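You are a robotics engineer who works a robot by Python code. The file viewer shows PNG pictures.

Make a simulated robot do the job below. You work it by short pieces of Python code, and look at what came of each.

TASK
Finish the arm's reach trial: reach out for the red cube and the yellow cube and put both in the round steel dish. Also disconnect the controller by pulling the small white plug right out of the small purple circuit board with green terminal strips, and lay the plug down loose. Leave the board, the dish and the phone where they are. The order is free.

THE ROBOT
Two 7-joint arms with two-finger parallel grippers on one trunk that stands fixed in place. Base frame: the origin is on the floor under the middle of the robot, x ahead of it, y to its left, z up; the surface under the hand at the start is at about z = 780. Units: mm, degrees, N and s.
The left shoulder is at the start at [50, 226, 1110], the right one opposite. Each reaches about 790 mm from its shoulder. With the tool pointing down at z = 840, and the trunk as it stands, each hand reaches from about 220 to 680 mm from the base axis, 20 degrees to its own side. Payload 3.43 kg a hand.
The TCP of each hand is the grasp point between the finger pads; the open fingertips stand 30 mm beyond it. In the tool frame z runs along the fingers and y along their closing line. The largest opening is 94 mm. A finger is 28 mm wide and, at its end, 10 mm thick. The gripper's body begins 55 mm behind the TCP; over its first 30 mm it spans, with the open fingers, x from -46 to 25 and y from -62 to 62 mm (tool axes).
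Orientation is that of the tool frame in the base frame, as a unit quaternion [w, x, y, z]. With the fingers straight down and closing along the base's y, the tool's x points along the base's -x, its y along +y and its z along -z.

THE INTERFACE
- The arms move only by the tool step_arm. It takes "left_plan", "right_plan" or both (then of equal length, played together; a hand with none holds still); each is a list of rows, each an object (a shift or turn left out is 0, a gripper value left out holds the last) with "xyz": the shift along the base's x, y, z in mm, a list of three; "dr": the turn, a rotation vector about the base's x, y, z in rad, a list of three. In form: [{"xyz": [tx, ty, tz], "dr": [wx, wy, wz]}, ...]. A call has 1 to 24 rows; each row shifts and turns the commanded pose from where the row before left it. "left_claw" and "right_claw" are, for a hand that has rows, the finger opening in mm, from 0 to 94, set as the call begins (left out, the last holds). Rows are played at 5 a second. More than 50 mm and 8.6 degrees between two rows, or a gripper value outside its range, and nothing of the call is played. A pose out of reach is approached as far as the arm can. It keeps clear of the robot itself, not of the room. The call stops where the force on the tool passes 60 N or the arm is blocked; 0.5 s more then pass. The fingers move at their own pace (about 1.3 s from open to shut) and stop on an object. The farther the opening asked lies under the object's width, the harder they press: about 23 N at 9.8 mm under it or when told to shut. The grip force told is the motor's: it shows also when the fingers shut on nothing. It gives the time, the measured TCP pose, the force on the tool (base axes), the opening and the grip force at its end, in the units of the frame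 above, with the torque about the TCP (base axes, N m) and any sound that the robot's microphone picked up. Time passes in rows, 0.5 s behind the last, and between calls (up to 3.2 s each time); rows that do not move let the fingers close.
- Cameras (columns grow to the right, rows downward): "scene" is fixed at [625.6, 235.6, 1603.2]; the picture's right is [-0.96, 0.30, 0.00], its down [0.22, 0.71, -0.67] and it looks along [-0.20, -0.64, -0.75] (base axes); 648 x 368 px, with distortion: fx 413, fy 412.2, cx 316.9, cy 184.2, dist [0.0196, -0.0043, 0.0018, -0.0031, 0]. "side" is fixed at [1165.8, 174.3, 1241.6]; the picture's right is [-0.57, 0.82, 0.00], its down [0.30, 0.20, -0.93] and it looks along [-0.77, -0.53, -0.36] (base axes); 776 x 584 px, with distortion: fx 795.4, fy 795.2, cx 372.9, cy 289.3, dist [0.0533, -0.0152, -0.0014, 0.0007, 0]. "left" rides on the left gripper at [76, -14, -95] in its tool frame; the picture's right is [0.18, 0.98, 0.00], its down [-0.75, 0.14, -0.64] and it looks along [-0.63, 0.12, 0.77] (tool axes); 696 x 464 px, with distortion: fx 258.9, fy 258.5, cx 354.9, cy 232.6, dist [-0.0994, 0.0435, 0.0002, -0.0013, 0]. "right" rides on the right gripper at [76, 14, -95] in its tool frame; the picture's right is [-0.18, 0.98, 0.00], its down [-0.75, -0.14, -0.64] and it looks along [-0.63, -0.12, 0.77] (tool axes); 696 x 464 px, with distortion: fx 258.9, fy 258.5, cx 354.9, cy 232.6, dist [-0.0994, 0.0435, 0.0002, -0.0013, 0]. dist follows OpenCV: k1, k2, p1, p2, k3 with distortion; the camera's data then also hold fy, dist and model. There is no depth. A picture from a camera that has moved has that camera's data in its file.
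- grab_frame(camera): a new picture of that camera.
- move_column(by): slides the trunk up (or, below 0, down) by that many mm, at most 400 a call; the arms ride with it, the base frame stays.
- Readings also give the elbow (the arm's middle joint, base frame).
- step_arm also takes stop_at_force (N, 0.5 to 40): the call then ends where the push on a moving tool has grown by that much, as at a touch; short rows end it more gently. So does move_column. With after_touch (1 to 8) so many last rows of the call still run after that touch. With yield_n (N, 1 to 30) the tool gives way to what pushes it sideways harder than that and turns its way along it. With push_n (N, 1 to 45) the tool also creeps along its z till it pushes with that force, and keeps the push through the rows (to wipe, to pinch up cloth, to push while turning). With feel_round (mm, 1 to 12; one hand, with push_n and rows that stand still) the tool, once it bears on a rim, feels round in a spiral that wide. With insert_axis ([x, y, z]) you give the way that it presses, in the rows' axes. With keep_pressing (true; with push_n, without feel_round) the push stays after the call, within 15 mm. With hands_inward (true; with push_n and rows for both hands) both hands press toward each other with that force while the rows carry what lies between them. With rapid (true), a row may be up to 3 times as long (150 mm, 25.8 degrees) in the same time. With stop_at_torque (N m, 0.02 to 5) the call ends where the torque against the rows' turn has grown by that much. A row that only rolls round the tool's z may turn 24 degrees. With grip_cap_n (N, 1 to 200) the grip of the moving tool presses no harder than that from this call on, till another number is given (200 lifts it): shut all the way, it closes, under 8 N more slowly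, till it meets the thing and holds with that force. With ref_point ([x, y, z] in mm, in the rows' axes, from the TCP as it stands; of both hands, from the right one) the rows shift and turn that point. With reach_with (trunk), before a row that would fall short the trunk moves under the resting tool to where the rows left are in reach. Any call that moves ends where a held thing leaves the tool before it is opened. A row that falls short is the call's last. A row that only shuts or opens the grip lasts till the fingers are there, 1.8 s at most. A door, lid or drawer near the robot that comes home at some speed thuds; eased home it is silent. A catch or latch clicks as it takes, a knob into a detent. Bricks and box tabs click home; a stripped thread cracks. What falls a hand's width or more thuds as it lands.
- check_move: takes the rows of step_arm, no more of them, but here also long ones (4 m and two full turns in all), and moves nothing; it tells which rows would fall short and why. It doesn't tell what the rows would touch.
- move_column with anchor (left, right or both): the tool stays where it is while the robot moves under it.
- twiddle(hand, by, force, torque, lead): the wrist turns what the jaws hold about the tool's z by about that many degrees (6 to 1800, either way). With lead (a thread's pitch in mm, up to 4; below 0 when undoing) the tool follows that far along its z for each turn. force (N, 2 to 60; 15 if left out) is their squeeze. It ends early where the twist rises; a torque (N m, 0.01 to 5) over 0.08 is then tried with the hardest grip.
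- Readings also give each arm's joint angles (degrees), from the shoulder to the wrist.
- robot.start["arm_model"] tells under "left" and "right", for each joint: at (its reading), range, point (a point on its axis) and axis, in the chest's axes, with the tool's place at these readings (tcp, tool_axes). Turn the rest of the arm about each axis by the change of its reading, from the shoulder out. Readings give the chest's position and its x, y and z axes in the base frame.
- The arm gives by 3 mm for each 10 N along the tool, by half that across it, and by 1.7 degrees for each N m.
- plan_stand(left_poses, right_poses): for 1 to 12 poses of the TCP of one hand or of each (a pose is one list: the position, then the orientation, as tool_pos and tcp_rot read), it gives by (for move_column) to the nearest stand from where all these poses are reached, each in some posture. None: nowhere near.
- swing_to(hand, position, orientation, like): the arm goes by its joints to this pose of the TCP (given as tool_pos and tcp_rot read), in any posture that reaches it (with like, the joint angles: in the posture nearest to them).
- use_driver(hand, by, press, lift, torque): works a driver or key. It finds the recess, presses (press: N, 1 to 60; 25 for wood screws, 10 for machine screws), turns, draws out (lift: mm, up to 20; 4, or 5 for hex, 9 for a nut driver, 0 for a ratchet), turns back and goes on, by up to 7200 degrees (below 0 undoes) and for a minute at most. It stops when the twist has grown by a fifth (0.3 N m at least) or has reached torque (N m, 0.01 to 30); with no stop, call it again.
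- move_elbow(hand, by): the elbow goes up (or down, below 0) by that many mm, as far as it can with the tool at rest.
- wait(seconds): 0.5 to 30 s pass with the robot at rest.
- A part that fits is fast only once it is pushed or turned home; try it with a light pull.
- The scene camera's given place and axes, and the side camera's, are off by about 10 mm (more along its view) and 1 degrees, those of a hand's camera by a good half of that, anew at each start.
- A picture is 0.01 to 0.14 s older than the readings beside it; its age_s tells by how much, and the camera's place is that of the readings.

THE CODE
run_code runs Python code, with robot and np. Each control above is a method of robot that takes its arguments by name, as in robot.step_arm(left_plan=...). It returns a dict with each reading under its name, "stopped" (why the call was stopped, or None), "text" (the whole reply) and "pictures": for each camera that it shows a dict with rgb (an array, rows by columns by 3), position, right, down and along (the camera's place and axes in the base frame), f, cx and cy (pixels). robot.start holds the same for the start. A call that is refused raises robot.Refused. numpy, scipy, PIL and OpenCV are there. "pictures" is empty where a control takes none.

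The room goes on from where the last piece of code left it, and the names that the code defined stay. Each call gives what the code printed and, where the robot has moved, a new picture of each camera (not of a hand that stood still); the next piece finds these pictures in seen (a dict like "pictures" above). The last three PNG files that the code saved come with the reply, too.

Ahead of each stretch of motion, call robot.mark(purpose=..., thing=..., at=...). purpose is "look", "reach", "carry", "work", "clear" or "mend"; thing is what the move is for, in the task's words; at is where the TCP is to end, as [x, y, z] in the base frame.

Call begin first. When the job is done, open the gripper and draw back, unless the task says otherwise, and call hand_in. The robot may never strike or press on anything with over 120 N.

Request:
begin()

```text
The code runs in /workdir/runs/start0.
t: 0.0
left_tool_pos: [440.7, -33.6, 1072.6]
left_tcp_rot: [0.0, -0.001, 1.0, 0.0]
left_ft_force: [-0.9, 0.2, 0.3]
left_wrist_torque: [0.01, 0.0, 0.02]
left_grip_width: 94.1
left_finger_force: 0.0
left_joint angles: [122.6, 4.7, -105.9, 77.2, -55.5, 86.3, -113.2]
left_elbow: [308.2, 230.2, 1268.0]
right_tool_pos: [241.8, -329.7, 1098.2]
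right_tcp_rot: [-0.001, 0.0, 1.0, 0.0]
right_ft_force: [-0.2, -0.1, 0.1]
right_wrist_torque: [-0.01, 0.04, 0.03]
right_grip_width: 94.1
right_finger_force: 0.1
right_joint angles: [26.3, 109.8, 7.9, 131.5, -52.5, 102.4, -137.7]
right_elbow: [23.1, -510.2, 1211.4]
trunk travel left (down, up): [-137.0, 130.0]
chest position: [-0.1, -0.5, 1110.3]
chest axes: [[1.0, 0.0, 0.0], [0.0, 1.0, 0.0], [0.0, 0.0, 1.0]]
at 0 s; pictures: scene, right, left, side
```

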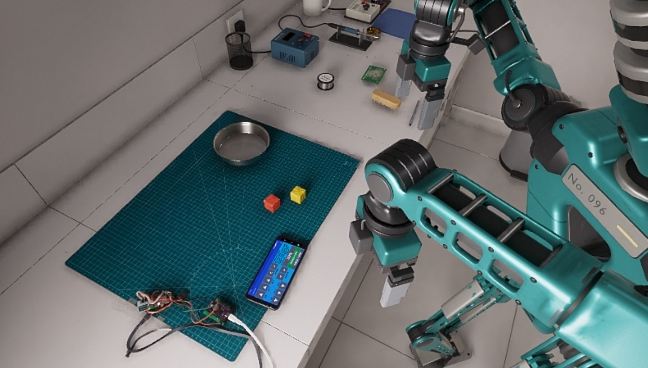

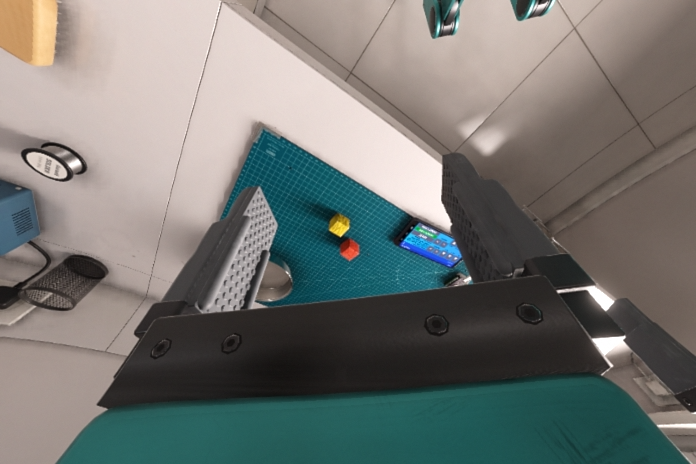

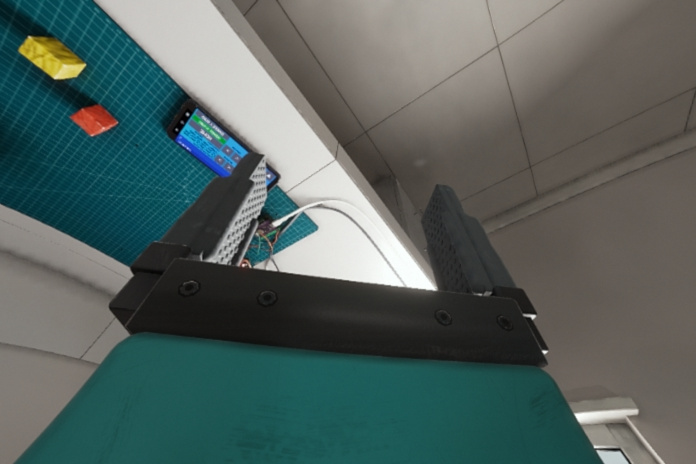

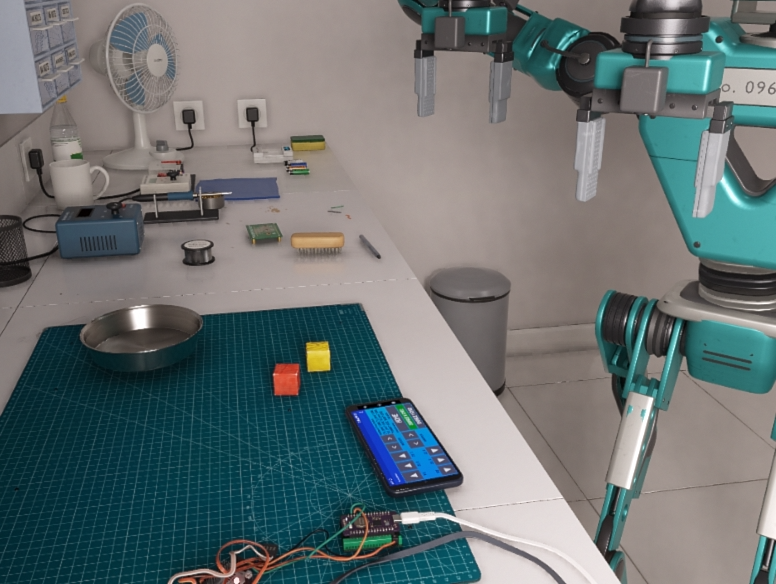

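```python
import cv2, json
from PIL import Image
print(robot.start.keys())
P=robot.start['pictures']
for k,v in P.items():
    print(k,{a:(b if a!='rgb' else b.shape) for a,b in v.items()})
print(robot.start['arm_model'])
def crop(pic,x0,y0,x1,y1,s,name):
    im=pic['rgb'][y0:y1,x0:x1]
    im=cv2.resize(im,None,fx=s,fy=s,interpolation=cv2.INTER_CUBIC)
    Image.fromarray(im).save(name)
crop(P['side'],160,440,620,584,3,'a.png')
crop(P['scene'],110,260,310,368,6,'b.png')
crop(P['side'],310,480,450,570,9,'c.png')
```

```text
dict_keys(['stopped', 'text', 't', 'left_tool_pos', 'left_tcp_rot', 'left_ft_force', 'left_wrist_torque', 'left_grip_width', 'left_finger_force', 'left_joint angles', 'left_elbow', 'right_tool_pos', 'right_tcp_rot', 'right_ft_force', 'right_wrist_torque', 'right_grip_width', 'right_finger_force', 'right_joint angles', 'right_elbow', 'trunk travel left (down, up)', 'chest position', 'chest axes', 'pictures', 'arm_model'])
scene {'position': array([ 625.6,  235.6, 1603.2]), 'right': array([-0.9551,  0.2963,  0.    ]), 'down': array([ 0.2213,  0.7132, -0.6652]), 'along': array([-0.1971, -0.6353, -0.7467]), 'f': 413.0, 'cx': 316.9, 'cy': 184.2, 'fy': 412.2, 'dist': array([ 0.0196, -0.0043,  0.0018, -0.0031,  0.    ]), 'model': 'radial', 'age_s': 0.062, 'rgb': (368, 648, 3)}
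right {'position': array([ 166.3, -316.4, 1192.3]), 'right': array([ 1.840e-01,  9.829e-01, -8.000e-04]), 'down': array([ 0.7543, -0.1407,  0.6414]), 'along': array([ 0.6303, -0.1186, -0.7672]), 'f': 258.9, 'cx': 354.9, 'cy': 232.6, 'fy': 258.5, 'dist': array([-0.0994,  0.0435,  0.0002, -0.0013,  0.    ]), 'model': 'radial', 'age_s': 0.031, 'rgb': (464, 696, 3)}
left {'position': array([ 365.2,  -47.1, 1166.2]), 'right': array([-0.1861,  0.9826, -0.0014]), 'down': array([0.7532, 0.1435, 0.6419]), 'along': array([ 0.6309,  0.1185, -0.7667]), 'f': 258.9, 'cx': 354.9, 'cy': 232.6, 'fy': 258.5, 'dist': array([-0.0994,  0.0435,  0.0002, -0.0013,  0.    ]), 'model': 'radial', 'age_s': 0.043, 'rgb': (464, 696, 3)}
side {'position': array([1165.8,  174.3, 1241.6]), 'right': array([-0.568,  0.823,  0.   ]), 'down': array([ 0.2965,  0.2047, -0.9328]), 'along': array([-0.7677, -0.5299, -0.3603]), 'f': 795.4, 'cx': 372.9, 'cy': 289.3, 'fy': 795.2, 'dist': array([ 0.0533, -0.0152, -0.0014,  0.0007,  0.    ]), 'model': 'radial', 'age_s': 0.049, 'rgb': (584, 776, 3)}
{'left': {'at': [122.64, 4.67, -105.86, 77.16, -55.48, 86.3, -113.2], 'range': [[-66.0, 170.0], [-23.0, 147.0], [-147.0, 147.0], [2.0, 144.0], [-164.0, 164.0], [-115.0, 115.0], [-172.0, 172.0]], 'point': [[50.0, 161.2, 0.0], [50.0, 225.6, 0.0], [126.5, 233.0, 49.0], [309.2, 231.2, 159.6], [361.8, 150.8, 164.9], [440.6, -32.5, 152.2], [440.7, -32.5, 97.2]], 'axis': [[0.0, -1.0, 0.0], [-0.5394, 0.0, 0.8421], [-0.8393, -0.0815, -0.5376], [0.5001, 0.2723, -0.822], [-0.3945, 0.9167, 0.0637], [0.9186, 0.3953, 0.0004], [-0.0007, 0.0006, 1.0]], 'slides': [False, False, False, False, False, False, False], 'tcp': [440.8, -32.6, -37.8], 'tool_axes': [[-1.0, -0.0014, -0.0007], [-0.0014, 1.0, -0.0006], [0.0007, -0.0006, -1.0]]}, 'right':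 {'at': [26.29, 109.77, 7.93, 131.48, -52.47, 102.41, -137.66], 'range': [[-66.0, 170.0], [-23.0, 147.0], [-147.0, 147.0], [2.0, 144.0], [-164.0, 164.0], [-115.0, 115.0], [-172.0, 172.0]], 'point': [[50.0, -161.2, 0.0], [50.0, -225.6, 0.0], [36.3, -311.4, 27.6], [21.1, -510.6, 103.2], [97.7, -462.1, 135.3], [241.9, -330.5, 178.4], [241.9, -330.5, 123.4]], 'axis': [[0.0, -1.0, 0.0], [-0.8965, 0.0, -0.443], [-0.1498, -0.9411, 0.3032], [-0.5366, 0.3349, 0.7745], [0.7214, 0.6583, 0.2151], [-0.6741, 0.7387, 0.0], [0.0002, 0.0002, -1.0]], 'slides': [False, False, False, False, False, False, False], 'tcp': [242.0, -330.5, -11.6], 'tool_axes': [[-1.0, -0.0007, -0.0002], [-0.0007, 1.0, 0.0002], [0.0002, 0.0002, -1.0]]}}
at 0 s; pictures: a.png, b.png, c.png
```

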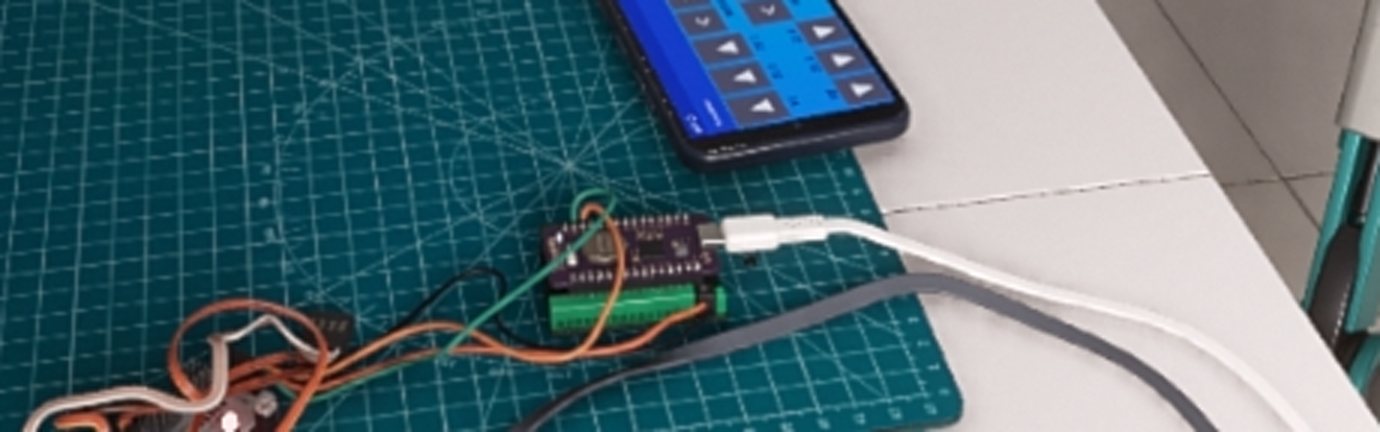

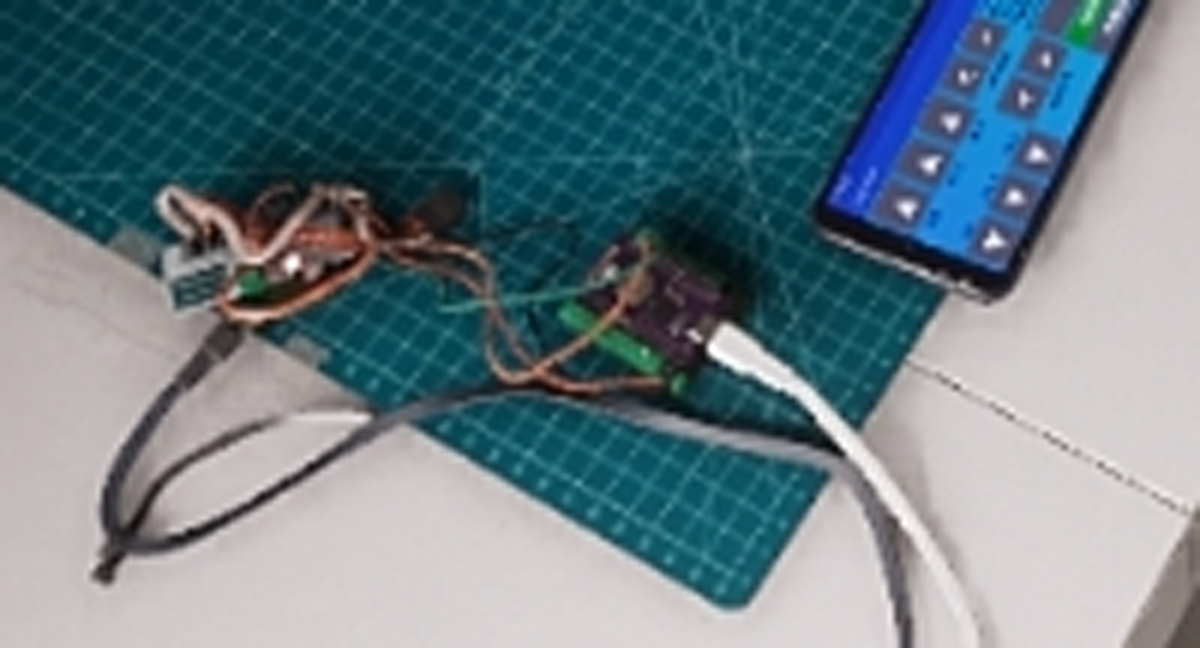

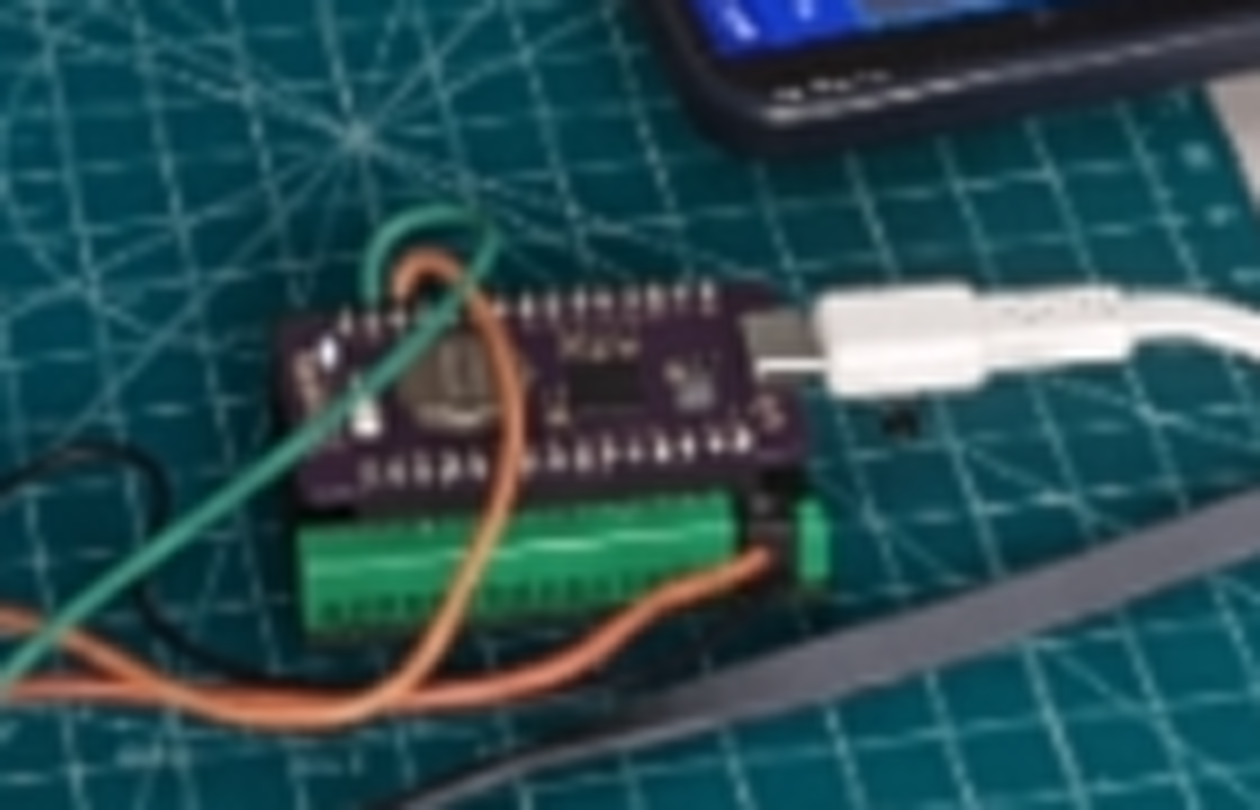

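```python
from scipy.spatial.transform import Rotation as Rot
def K(p): return np.array([[p['f'],0,p['cx']],[0,p['fy'],p['cy']],[0,0,1]])
def Rm(p): return np.array([p['right'],p['down'],p['along']]).T
def ray(p,uv):
    n=cv2.undistortPointsIter(np.array([[uv]],float),K(p),np.array(p['dist']),None,None,(3,100,1e-9))[0,0]
    d=Rm(p)@np.array([n[0],n[1],1]); return np.array(p['position'],float),d/np.linalg.norm(d)
def onz(p,uv,z):
    o,d=ray(p,uv); return o+d*(z-o[2])/d[2]
def proj(p,X):
    X=np.atleast_2d(np.array(X,float)); c=(X-p['position'])@Rm(p)
    uv,_=cv2.projectPoints(c,np.zeros(3),np.zeros(3),K(p),np.array(p['dist'])); return uv[:,0]
def tri(obs):
    A=np.zeros((3,3));b=np.zeros(3)
    rs=[ray(p,uv) for p,uv in obs]
    for o,d in rs:
        M=np.eye(3)-np.outer(d,d);A+=M;b+=M@o
    X=np.linalg.solve(A,b)
    return X,[round(float(np.linalg.norm(np.cross(X-o,d))),1) for o,d in rs]
np.set_printoptions(precision=1,suppress=True)
def cropg(pic,x0,y0,x1,y1,s,name,step=10):
    im=pic['rgb'][y0:y1,x0:x1]
    im=cv2.resize(im,None,fx=s,fy=s,interpolation=cv2.INTER_CUBIC).copy()
    for x in range((x0//step+1)*step,x1,step):
        X=int((x-x0+.5)*s); cv2.line(im,(X,0),(X,8),(255,255,0),1); cv2.putText(im,str(x),(X-12,20),0,0.4,(255,255,0),1)
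    for y in range((y0//step+1)*step,y1,step):
        Y=int((y-y0+.5)*s); cv2.line(im,(0,Y),(8,Y),(255,255,0),1); cv2.putText(im,str(y),(10,Y+4),0,0.4,(255,255,0),1)
    Image.fromarray(im).save(name)
cropg(P['side'],255,330,345,405,10,'a.png')
cropg(P['scene'],250,175,320,225,14,'b.png')
cropg(P['left'],0,20,140,150,7,'c.png')
S=P['scene'];D=P['side'];L=P['left'];R_=P['right']
print('red',tri([(S,(272,203)),(D,(287,380))]), tri([(L,(94,121)),(R_,(349,249))]))
print('yel',tri([(S,(298.5,195)),(D,(318,356))]), tri([(L,(53,58)),(R_,(339.5,225))]))
print('plug',tri([(S,(233,318.5)),(D,(410,518))]))
print('dish',onz(S,(241.5,141),810),onz(D,(142,328),810))
print('matcorner',tri([(S,(361,160)),(D,(361,303.5)),(R_,(261,122))]))
```

```text
red (array([ 538. , -394.7,  811.6]), [13.4, 13.4]) (array([ 537.8, -398.9,  791.1]), [0.6, 0.6])
yel (array([ 470. , -400.7,  813. ]), [12.0, 12.0]) (array([ 467.3, -403.3,  794.5]), [1.0, 1.0])
plug (array([ 678.8, -133.5,  813.7]), [10.6, 10.6])
dish [ 571.3 -659.4  810. ] [ 539.1 -632.2  810. ]
matcorner (array([ 260.9, -483.8,  791.8]), [18.7, 10.8, 8.4])
at 0 s; pictures: a.png, b.png, c.png
```

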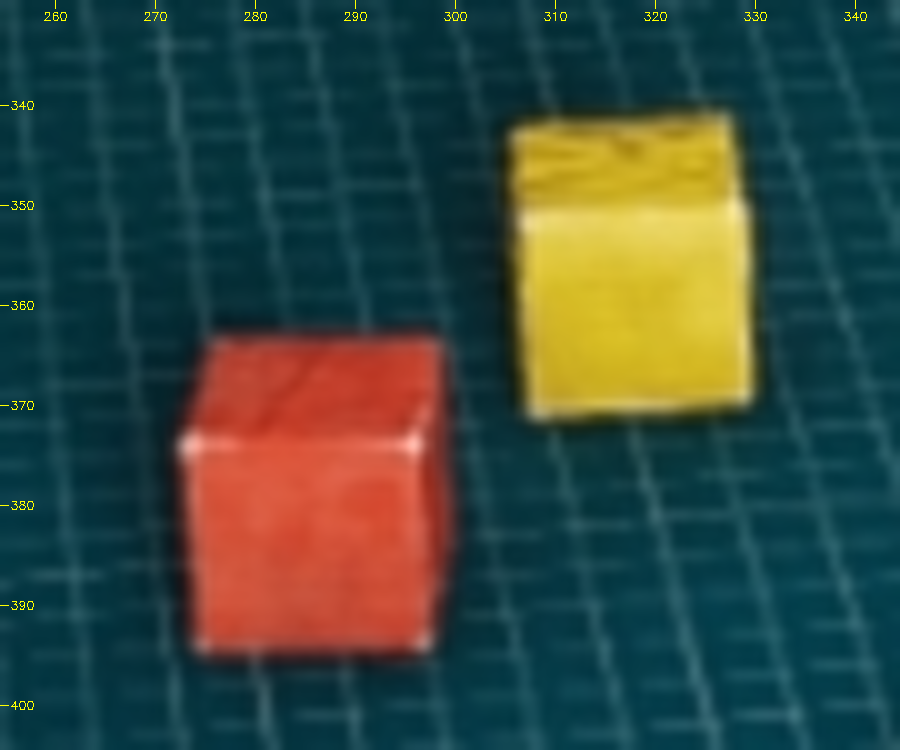

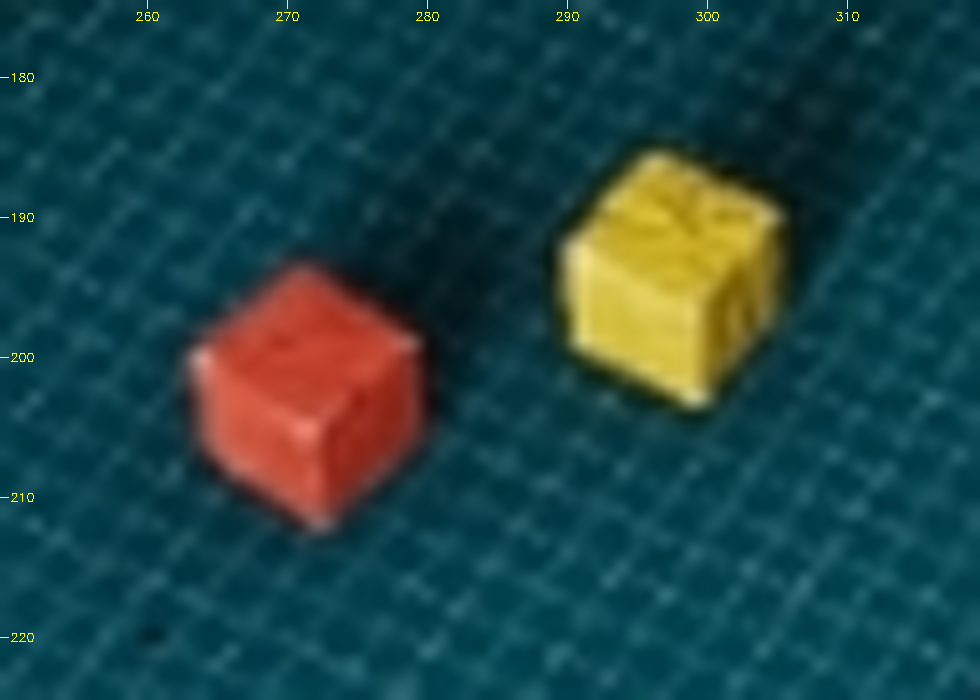

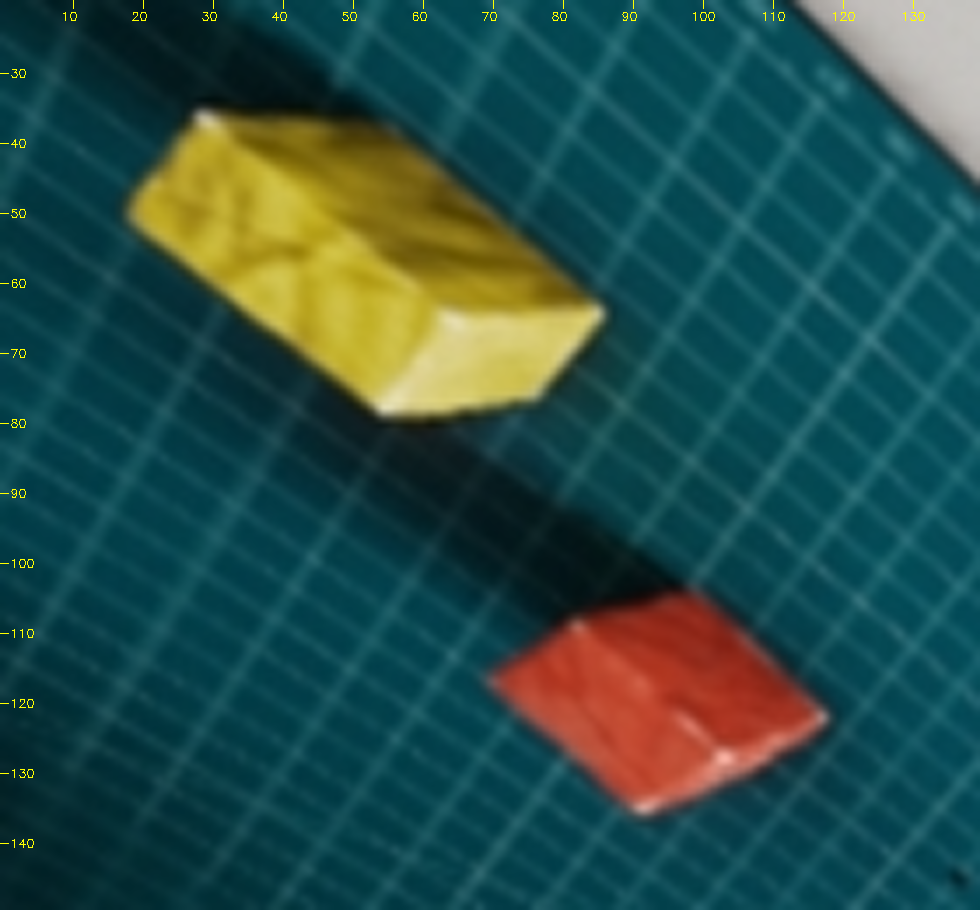

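```python
cropg(D,330,385,490,584,6,'a.png')
cropg(S,195,225,325,368,8,'b.png')
cropg(L,150,80,350,280,6,'c.png')
```

```text
at 0 s; pictures: a.png, b.png, c.png
```

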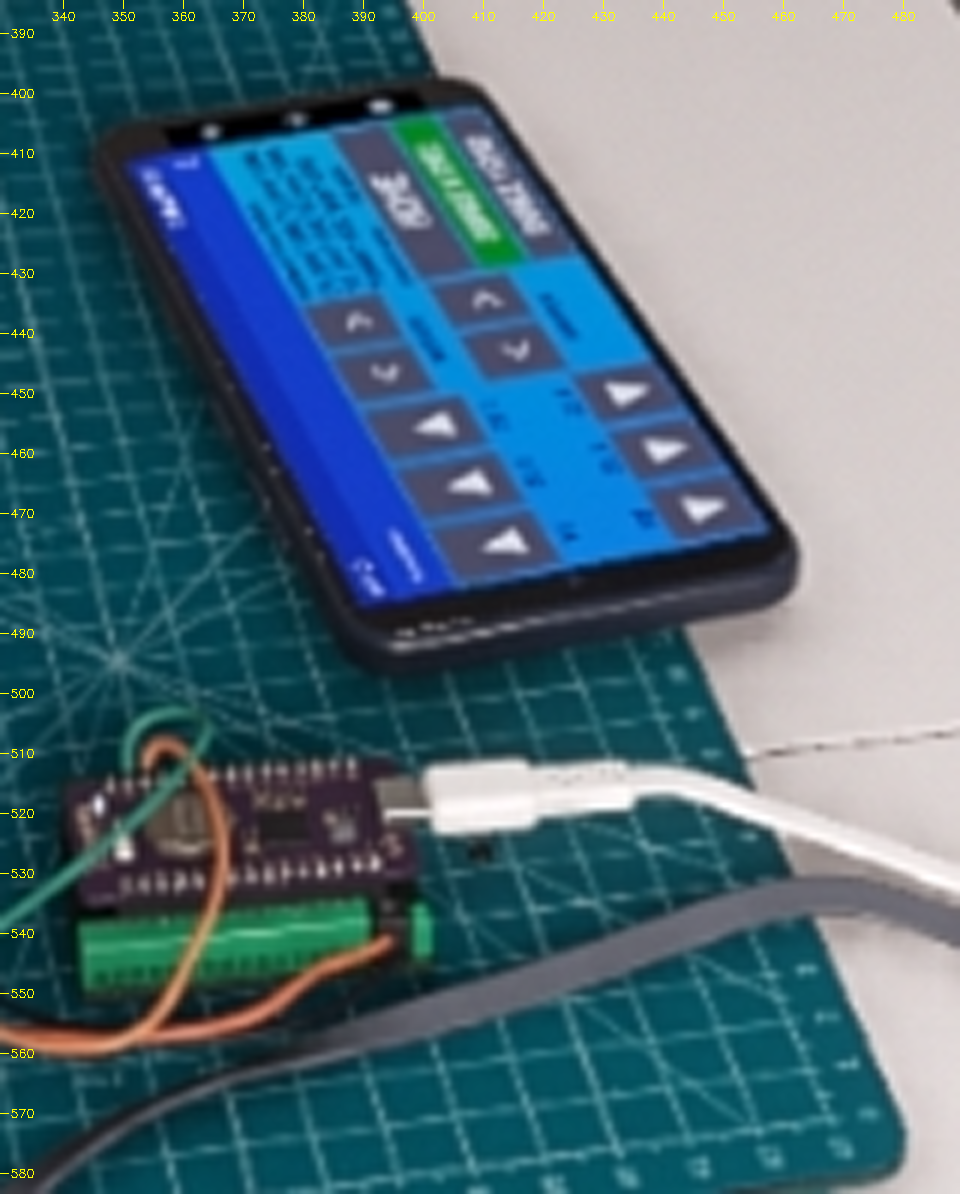

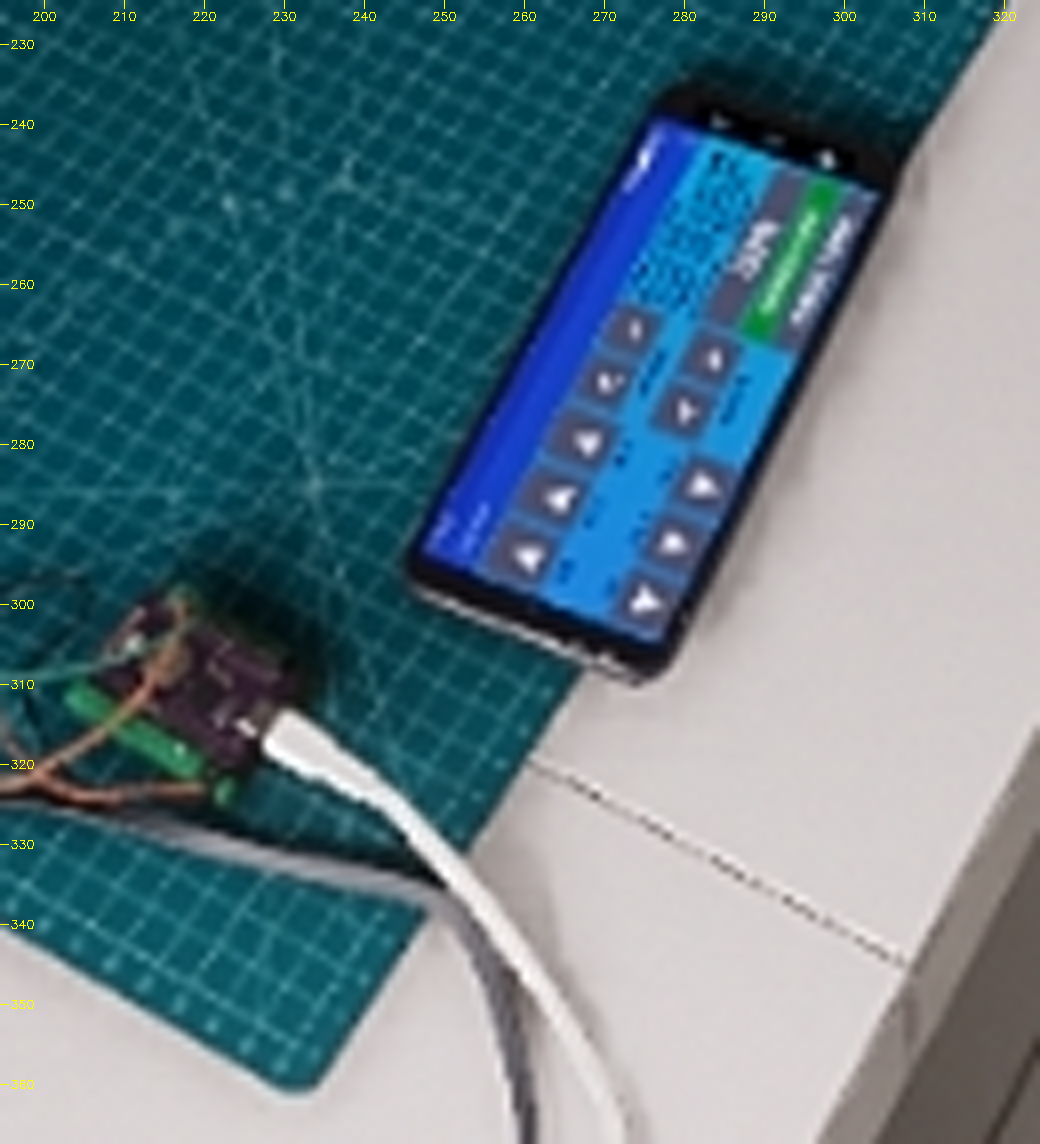

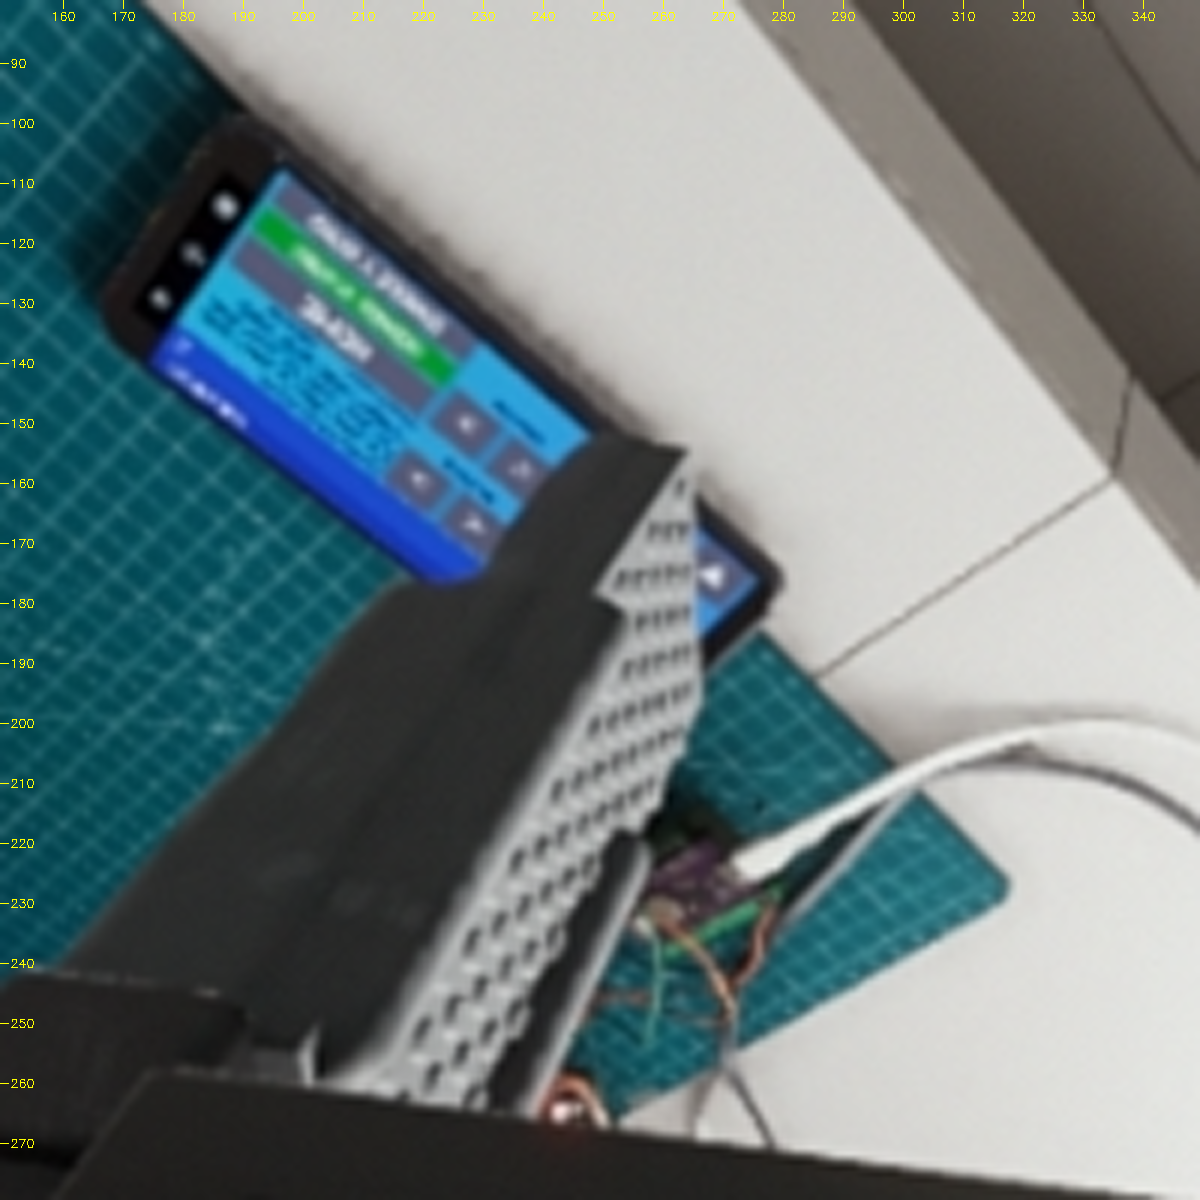

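```python
cropg(R_,240,105,490,315,5,'a.png')
cropg(D,400,30,750,230,4,'b.png',20)
cropg(S,340,50,460,320,5,'c.png')
```

```text
at 0 s; pictures: a.png, b.png, c.png
```

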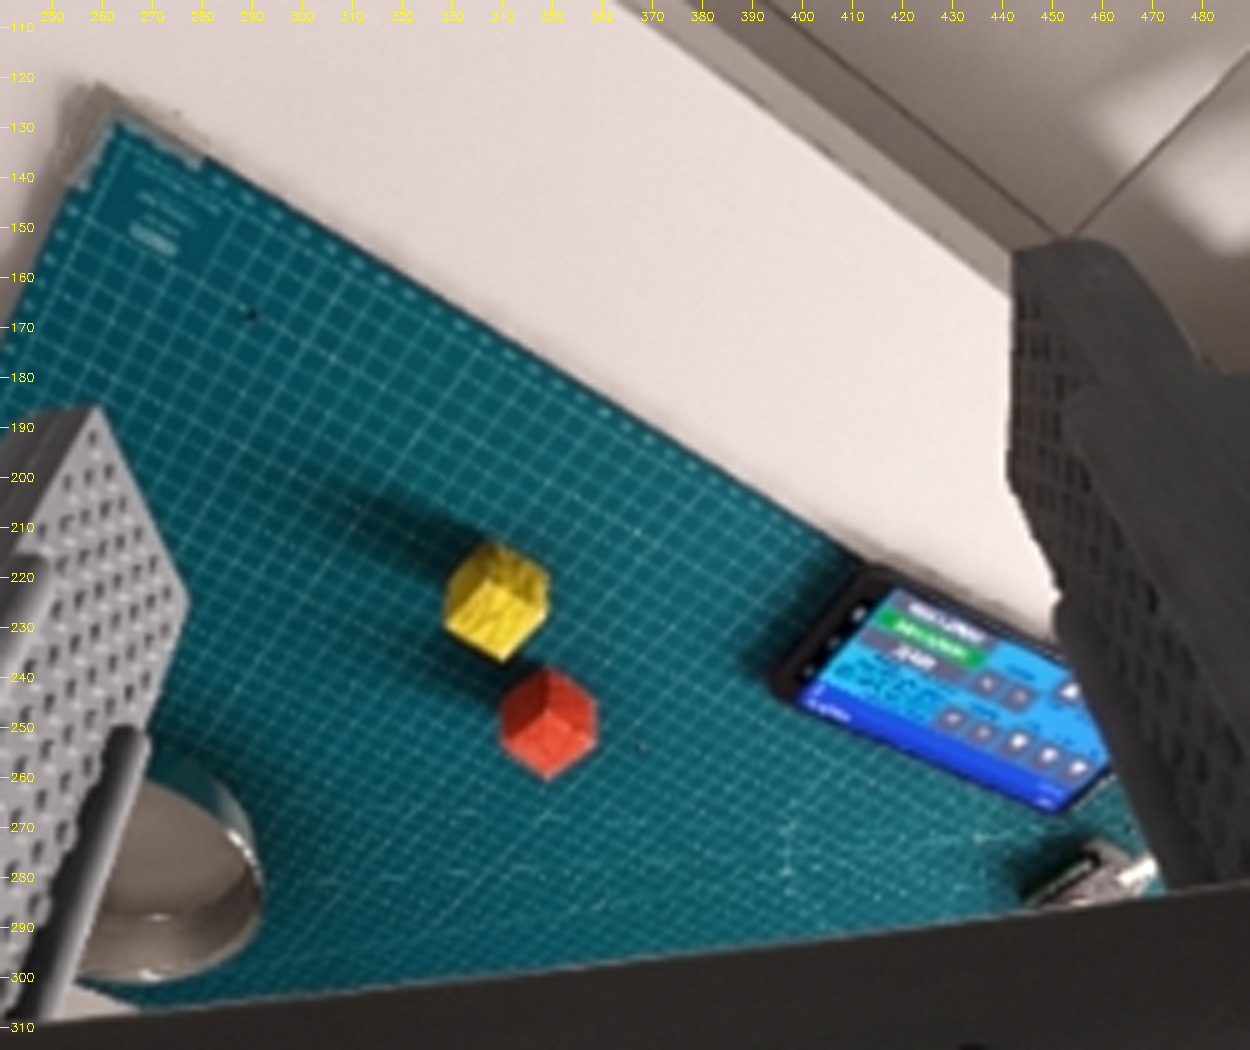

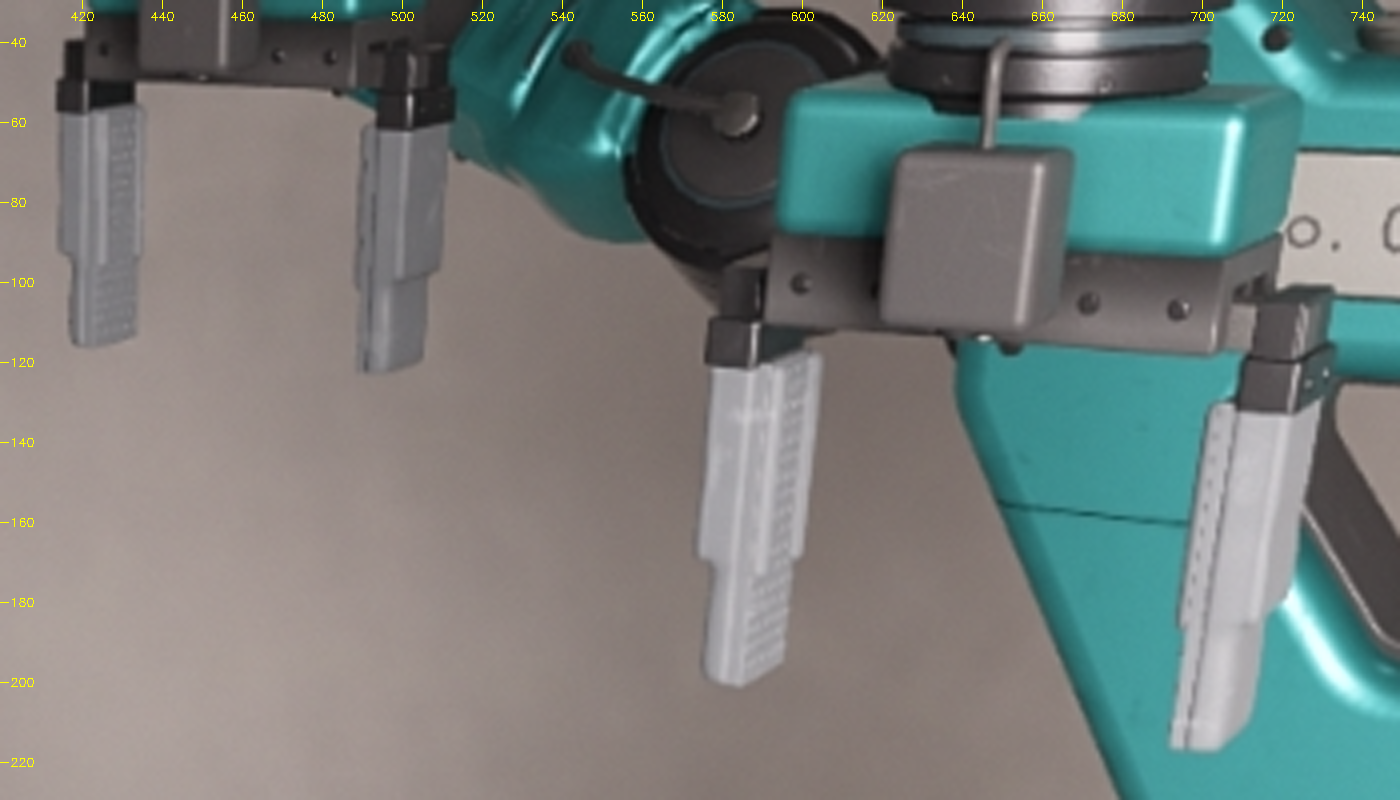

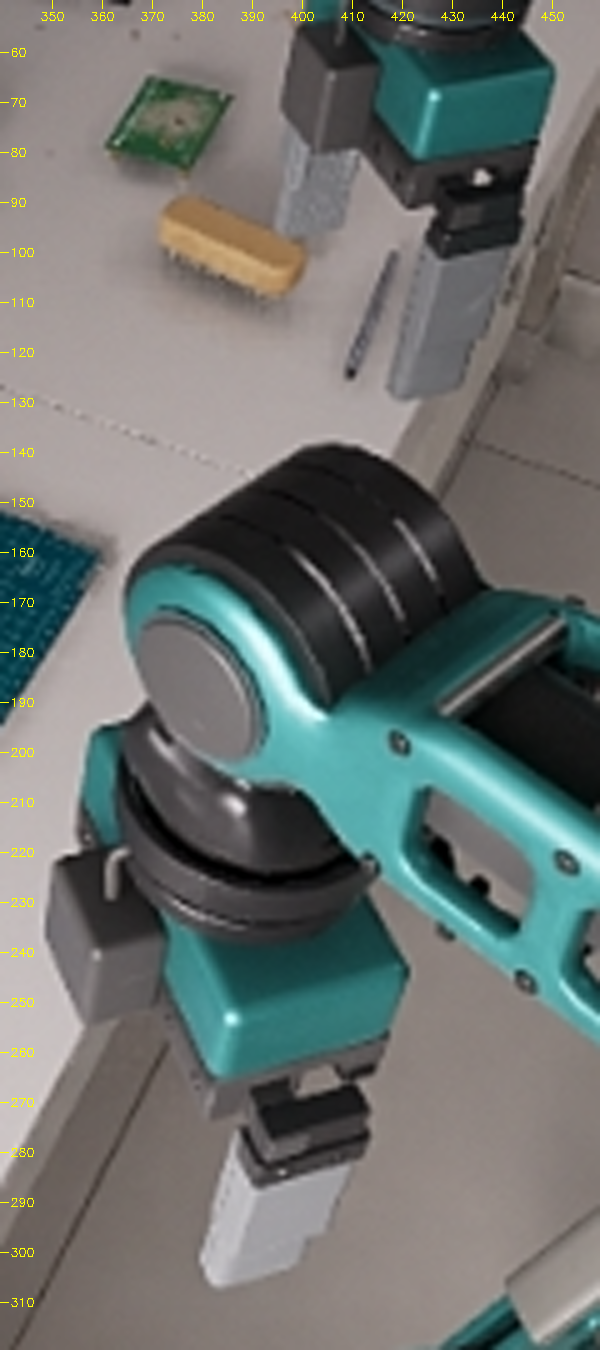

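```python
from scipy.optimize import least_squares
def cc(x0,y0,s): return lambda X,Y:(x0+X/s-.5,y0+Y/s-.5)
d1=cc(330,385,6); s1=cc(195,225,8); l1=cc(150,80,6); r1=cc(240,105,5)
d2=cc(255,330,10); s2=cc(250,175,14); l2=cc(0,20,7); d3=cc(400,30,4); s3=cc(340,50,5)
VIEWS={'S':(S,'scene'),'D':(D,'side'),'L':(L,'left'),'R':(R_,'right')}
OBS={
'T1':{'D':d1(435,426),'S':s1(587,441),'R':r1(1018,741)},
'T2':{'D':d1(471,484),'S':s1(560,498),'R':r1(1048,755)},
'T3':{'D':d1(507,543),'S':s1(528,556),'R':r1(1078,768)},
'T4':{'D':d1(626,391),'S':s1(705,485),'R':r1(1071,692)},
'T5':{'D':d1(665,449),'S':s1(675,542)},
'T6':{'D':d1(705,509),'S':s1(645,601),'L':l1(711,575)},
'sq':{'D':d1(379,106),'S':s1(828,159),'L':l1(225,206),'R':r1(859,613)},
'ci':{'D':d1(296,120),'S':s1(775,140),'L':l1(191,254),'R':r1(835,642)},
'bk':{'D':d1(210,131),'S':s1(720,122),'L':l1(161,298),'R':r1(810,671)},
'C1':{'D':d1(358,321),'S':s1(635,330),'L':l1(420,479),'R':r1(952,718)},
'C2':{'D':d1(387,372),'S':s1(609,382),'L':l1(473,524),'R':r1(984,731)},
'C3':{'D':d1(486,299),'S':s1(714,359),'L':l1(466,423),'R':r1(987,683)},
'C4':{'D':d1(516,349),'S':s1(685,411),'L':l1(521,467),'R':r1(1019,697)},
'star':{'D':d1(118,661),'S':s1(316,487)},
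'seamM':{'D':d1(750,757),'S':s1(527,765),'L':l1(818,676)},
'seamE':{'D':(563,498),'S':s1(908,965),'L':l1(1114,479)},
'dotP':{'D':d1(480,850),'L':l1(760,804)},
'dotR':{'S':s2(152,635),'L':l2(958,879),'R':r1(642,747)},
'matC':{'D':d1(897,1160),'S':s1(300,1092),'L':l1(1009,887)},
'rFR':{'D':d2(415,443),'S':s2(312,428),'L':l2(725,757)},
'rFL':{'D':d2(188,445),'S':s2(197,356),'L':l2(640,808)},
'rBR':{'D':d2(438,342),'S':s2(412,345),'L':l2(578,625)},
'rBL':{'D':d2(212,341),'S':s2(303,265),'L':l2(492,682)},
'yFR':{'D':d2(738,209),'S':s2(703,290),'L':l2(450,320)},
'yFL':{'D':d2(524,218),'S':s2(573,248),'L':l2(385,408)},
'yBR':{'D':d2(727,119),'S':s2(772,214),'L':l2(206,118)},
'yBL':{'D':d2(515,129),'S':s2(655,157),'L':l2(131,212)},
'rB':{'D':d2(425,645),'S':s2(322,526),'L':l2(820,716)},
'yB':{'D':d2(745,400),'S':s2(697,400),'L':l2(597,314)},
}
def Rq(q): return Rot.from_quat([q[1],q[2],q[3],q[0]])
st=robot.start
def tp(h,p,r=st): return np.array(r[h+'_tool_pos'])+Rq(r[h+'_tcp_rot']).apply(p)
for h in('left','right'):
  for y in(-52,52):
    X=tp(h,[0,y,30]); print(h,y,X,proj(D,X),proj(S,X))
print(d3(103,342),d3(391,368),d3(744,674),d3(1210,738), s3(312,232),s3(427,388),s3(251,1270))
for h,p in(('left',L),('right',R_)):
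  for y in(-47,47):
    for x in (-11,11): print(h,x,y,proj(p,tp(h,[x,y,30])))
cropg(L,200,130,500,300,4,'a.png')
cropg(R_,200,130,500,300,4,'b.png')
cropg(D,60,285,230,385,7,'c.png')
```

```text
left -52 [ 440.8  -85.6 1042.6] [[579.4 203.1]] [[367.8 248.6]]
left 52 [ 440.6   18.4 1042.6] [[693.2 219.9]] [[395.2 307.6]]
right -52 [ 241.7 -381.7 1068.2] [[423.3 120.2]] [[404.2 103.8]]
right 52 [ 241.7 -277.7 1068.2] [[493.7 127.6]] [[427.3 135.3]]
(425.25, 115.0) (497.25, 121.5) (585.5, 198.0) (702.0, 214.0) (401.9, 95.9) (424.9, 127.1) (389.7, 303.5)
left -11 -47 [[268.9 199.4]]
left 11 -47 [[268.1 164. ]]
left -11 47 [[426.4 223.5]]
left 11 47 [[440.1 193. ]]
right -11 -47 [[283.9 222.9]]
right 11 -47 [[270.2 192.4]]
right -11 47 [[441.  199.1]]
right 11 47 [[441.8 163.8]]
at 0 s; pictures: a.png, b.png, c.png
```

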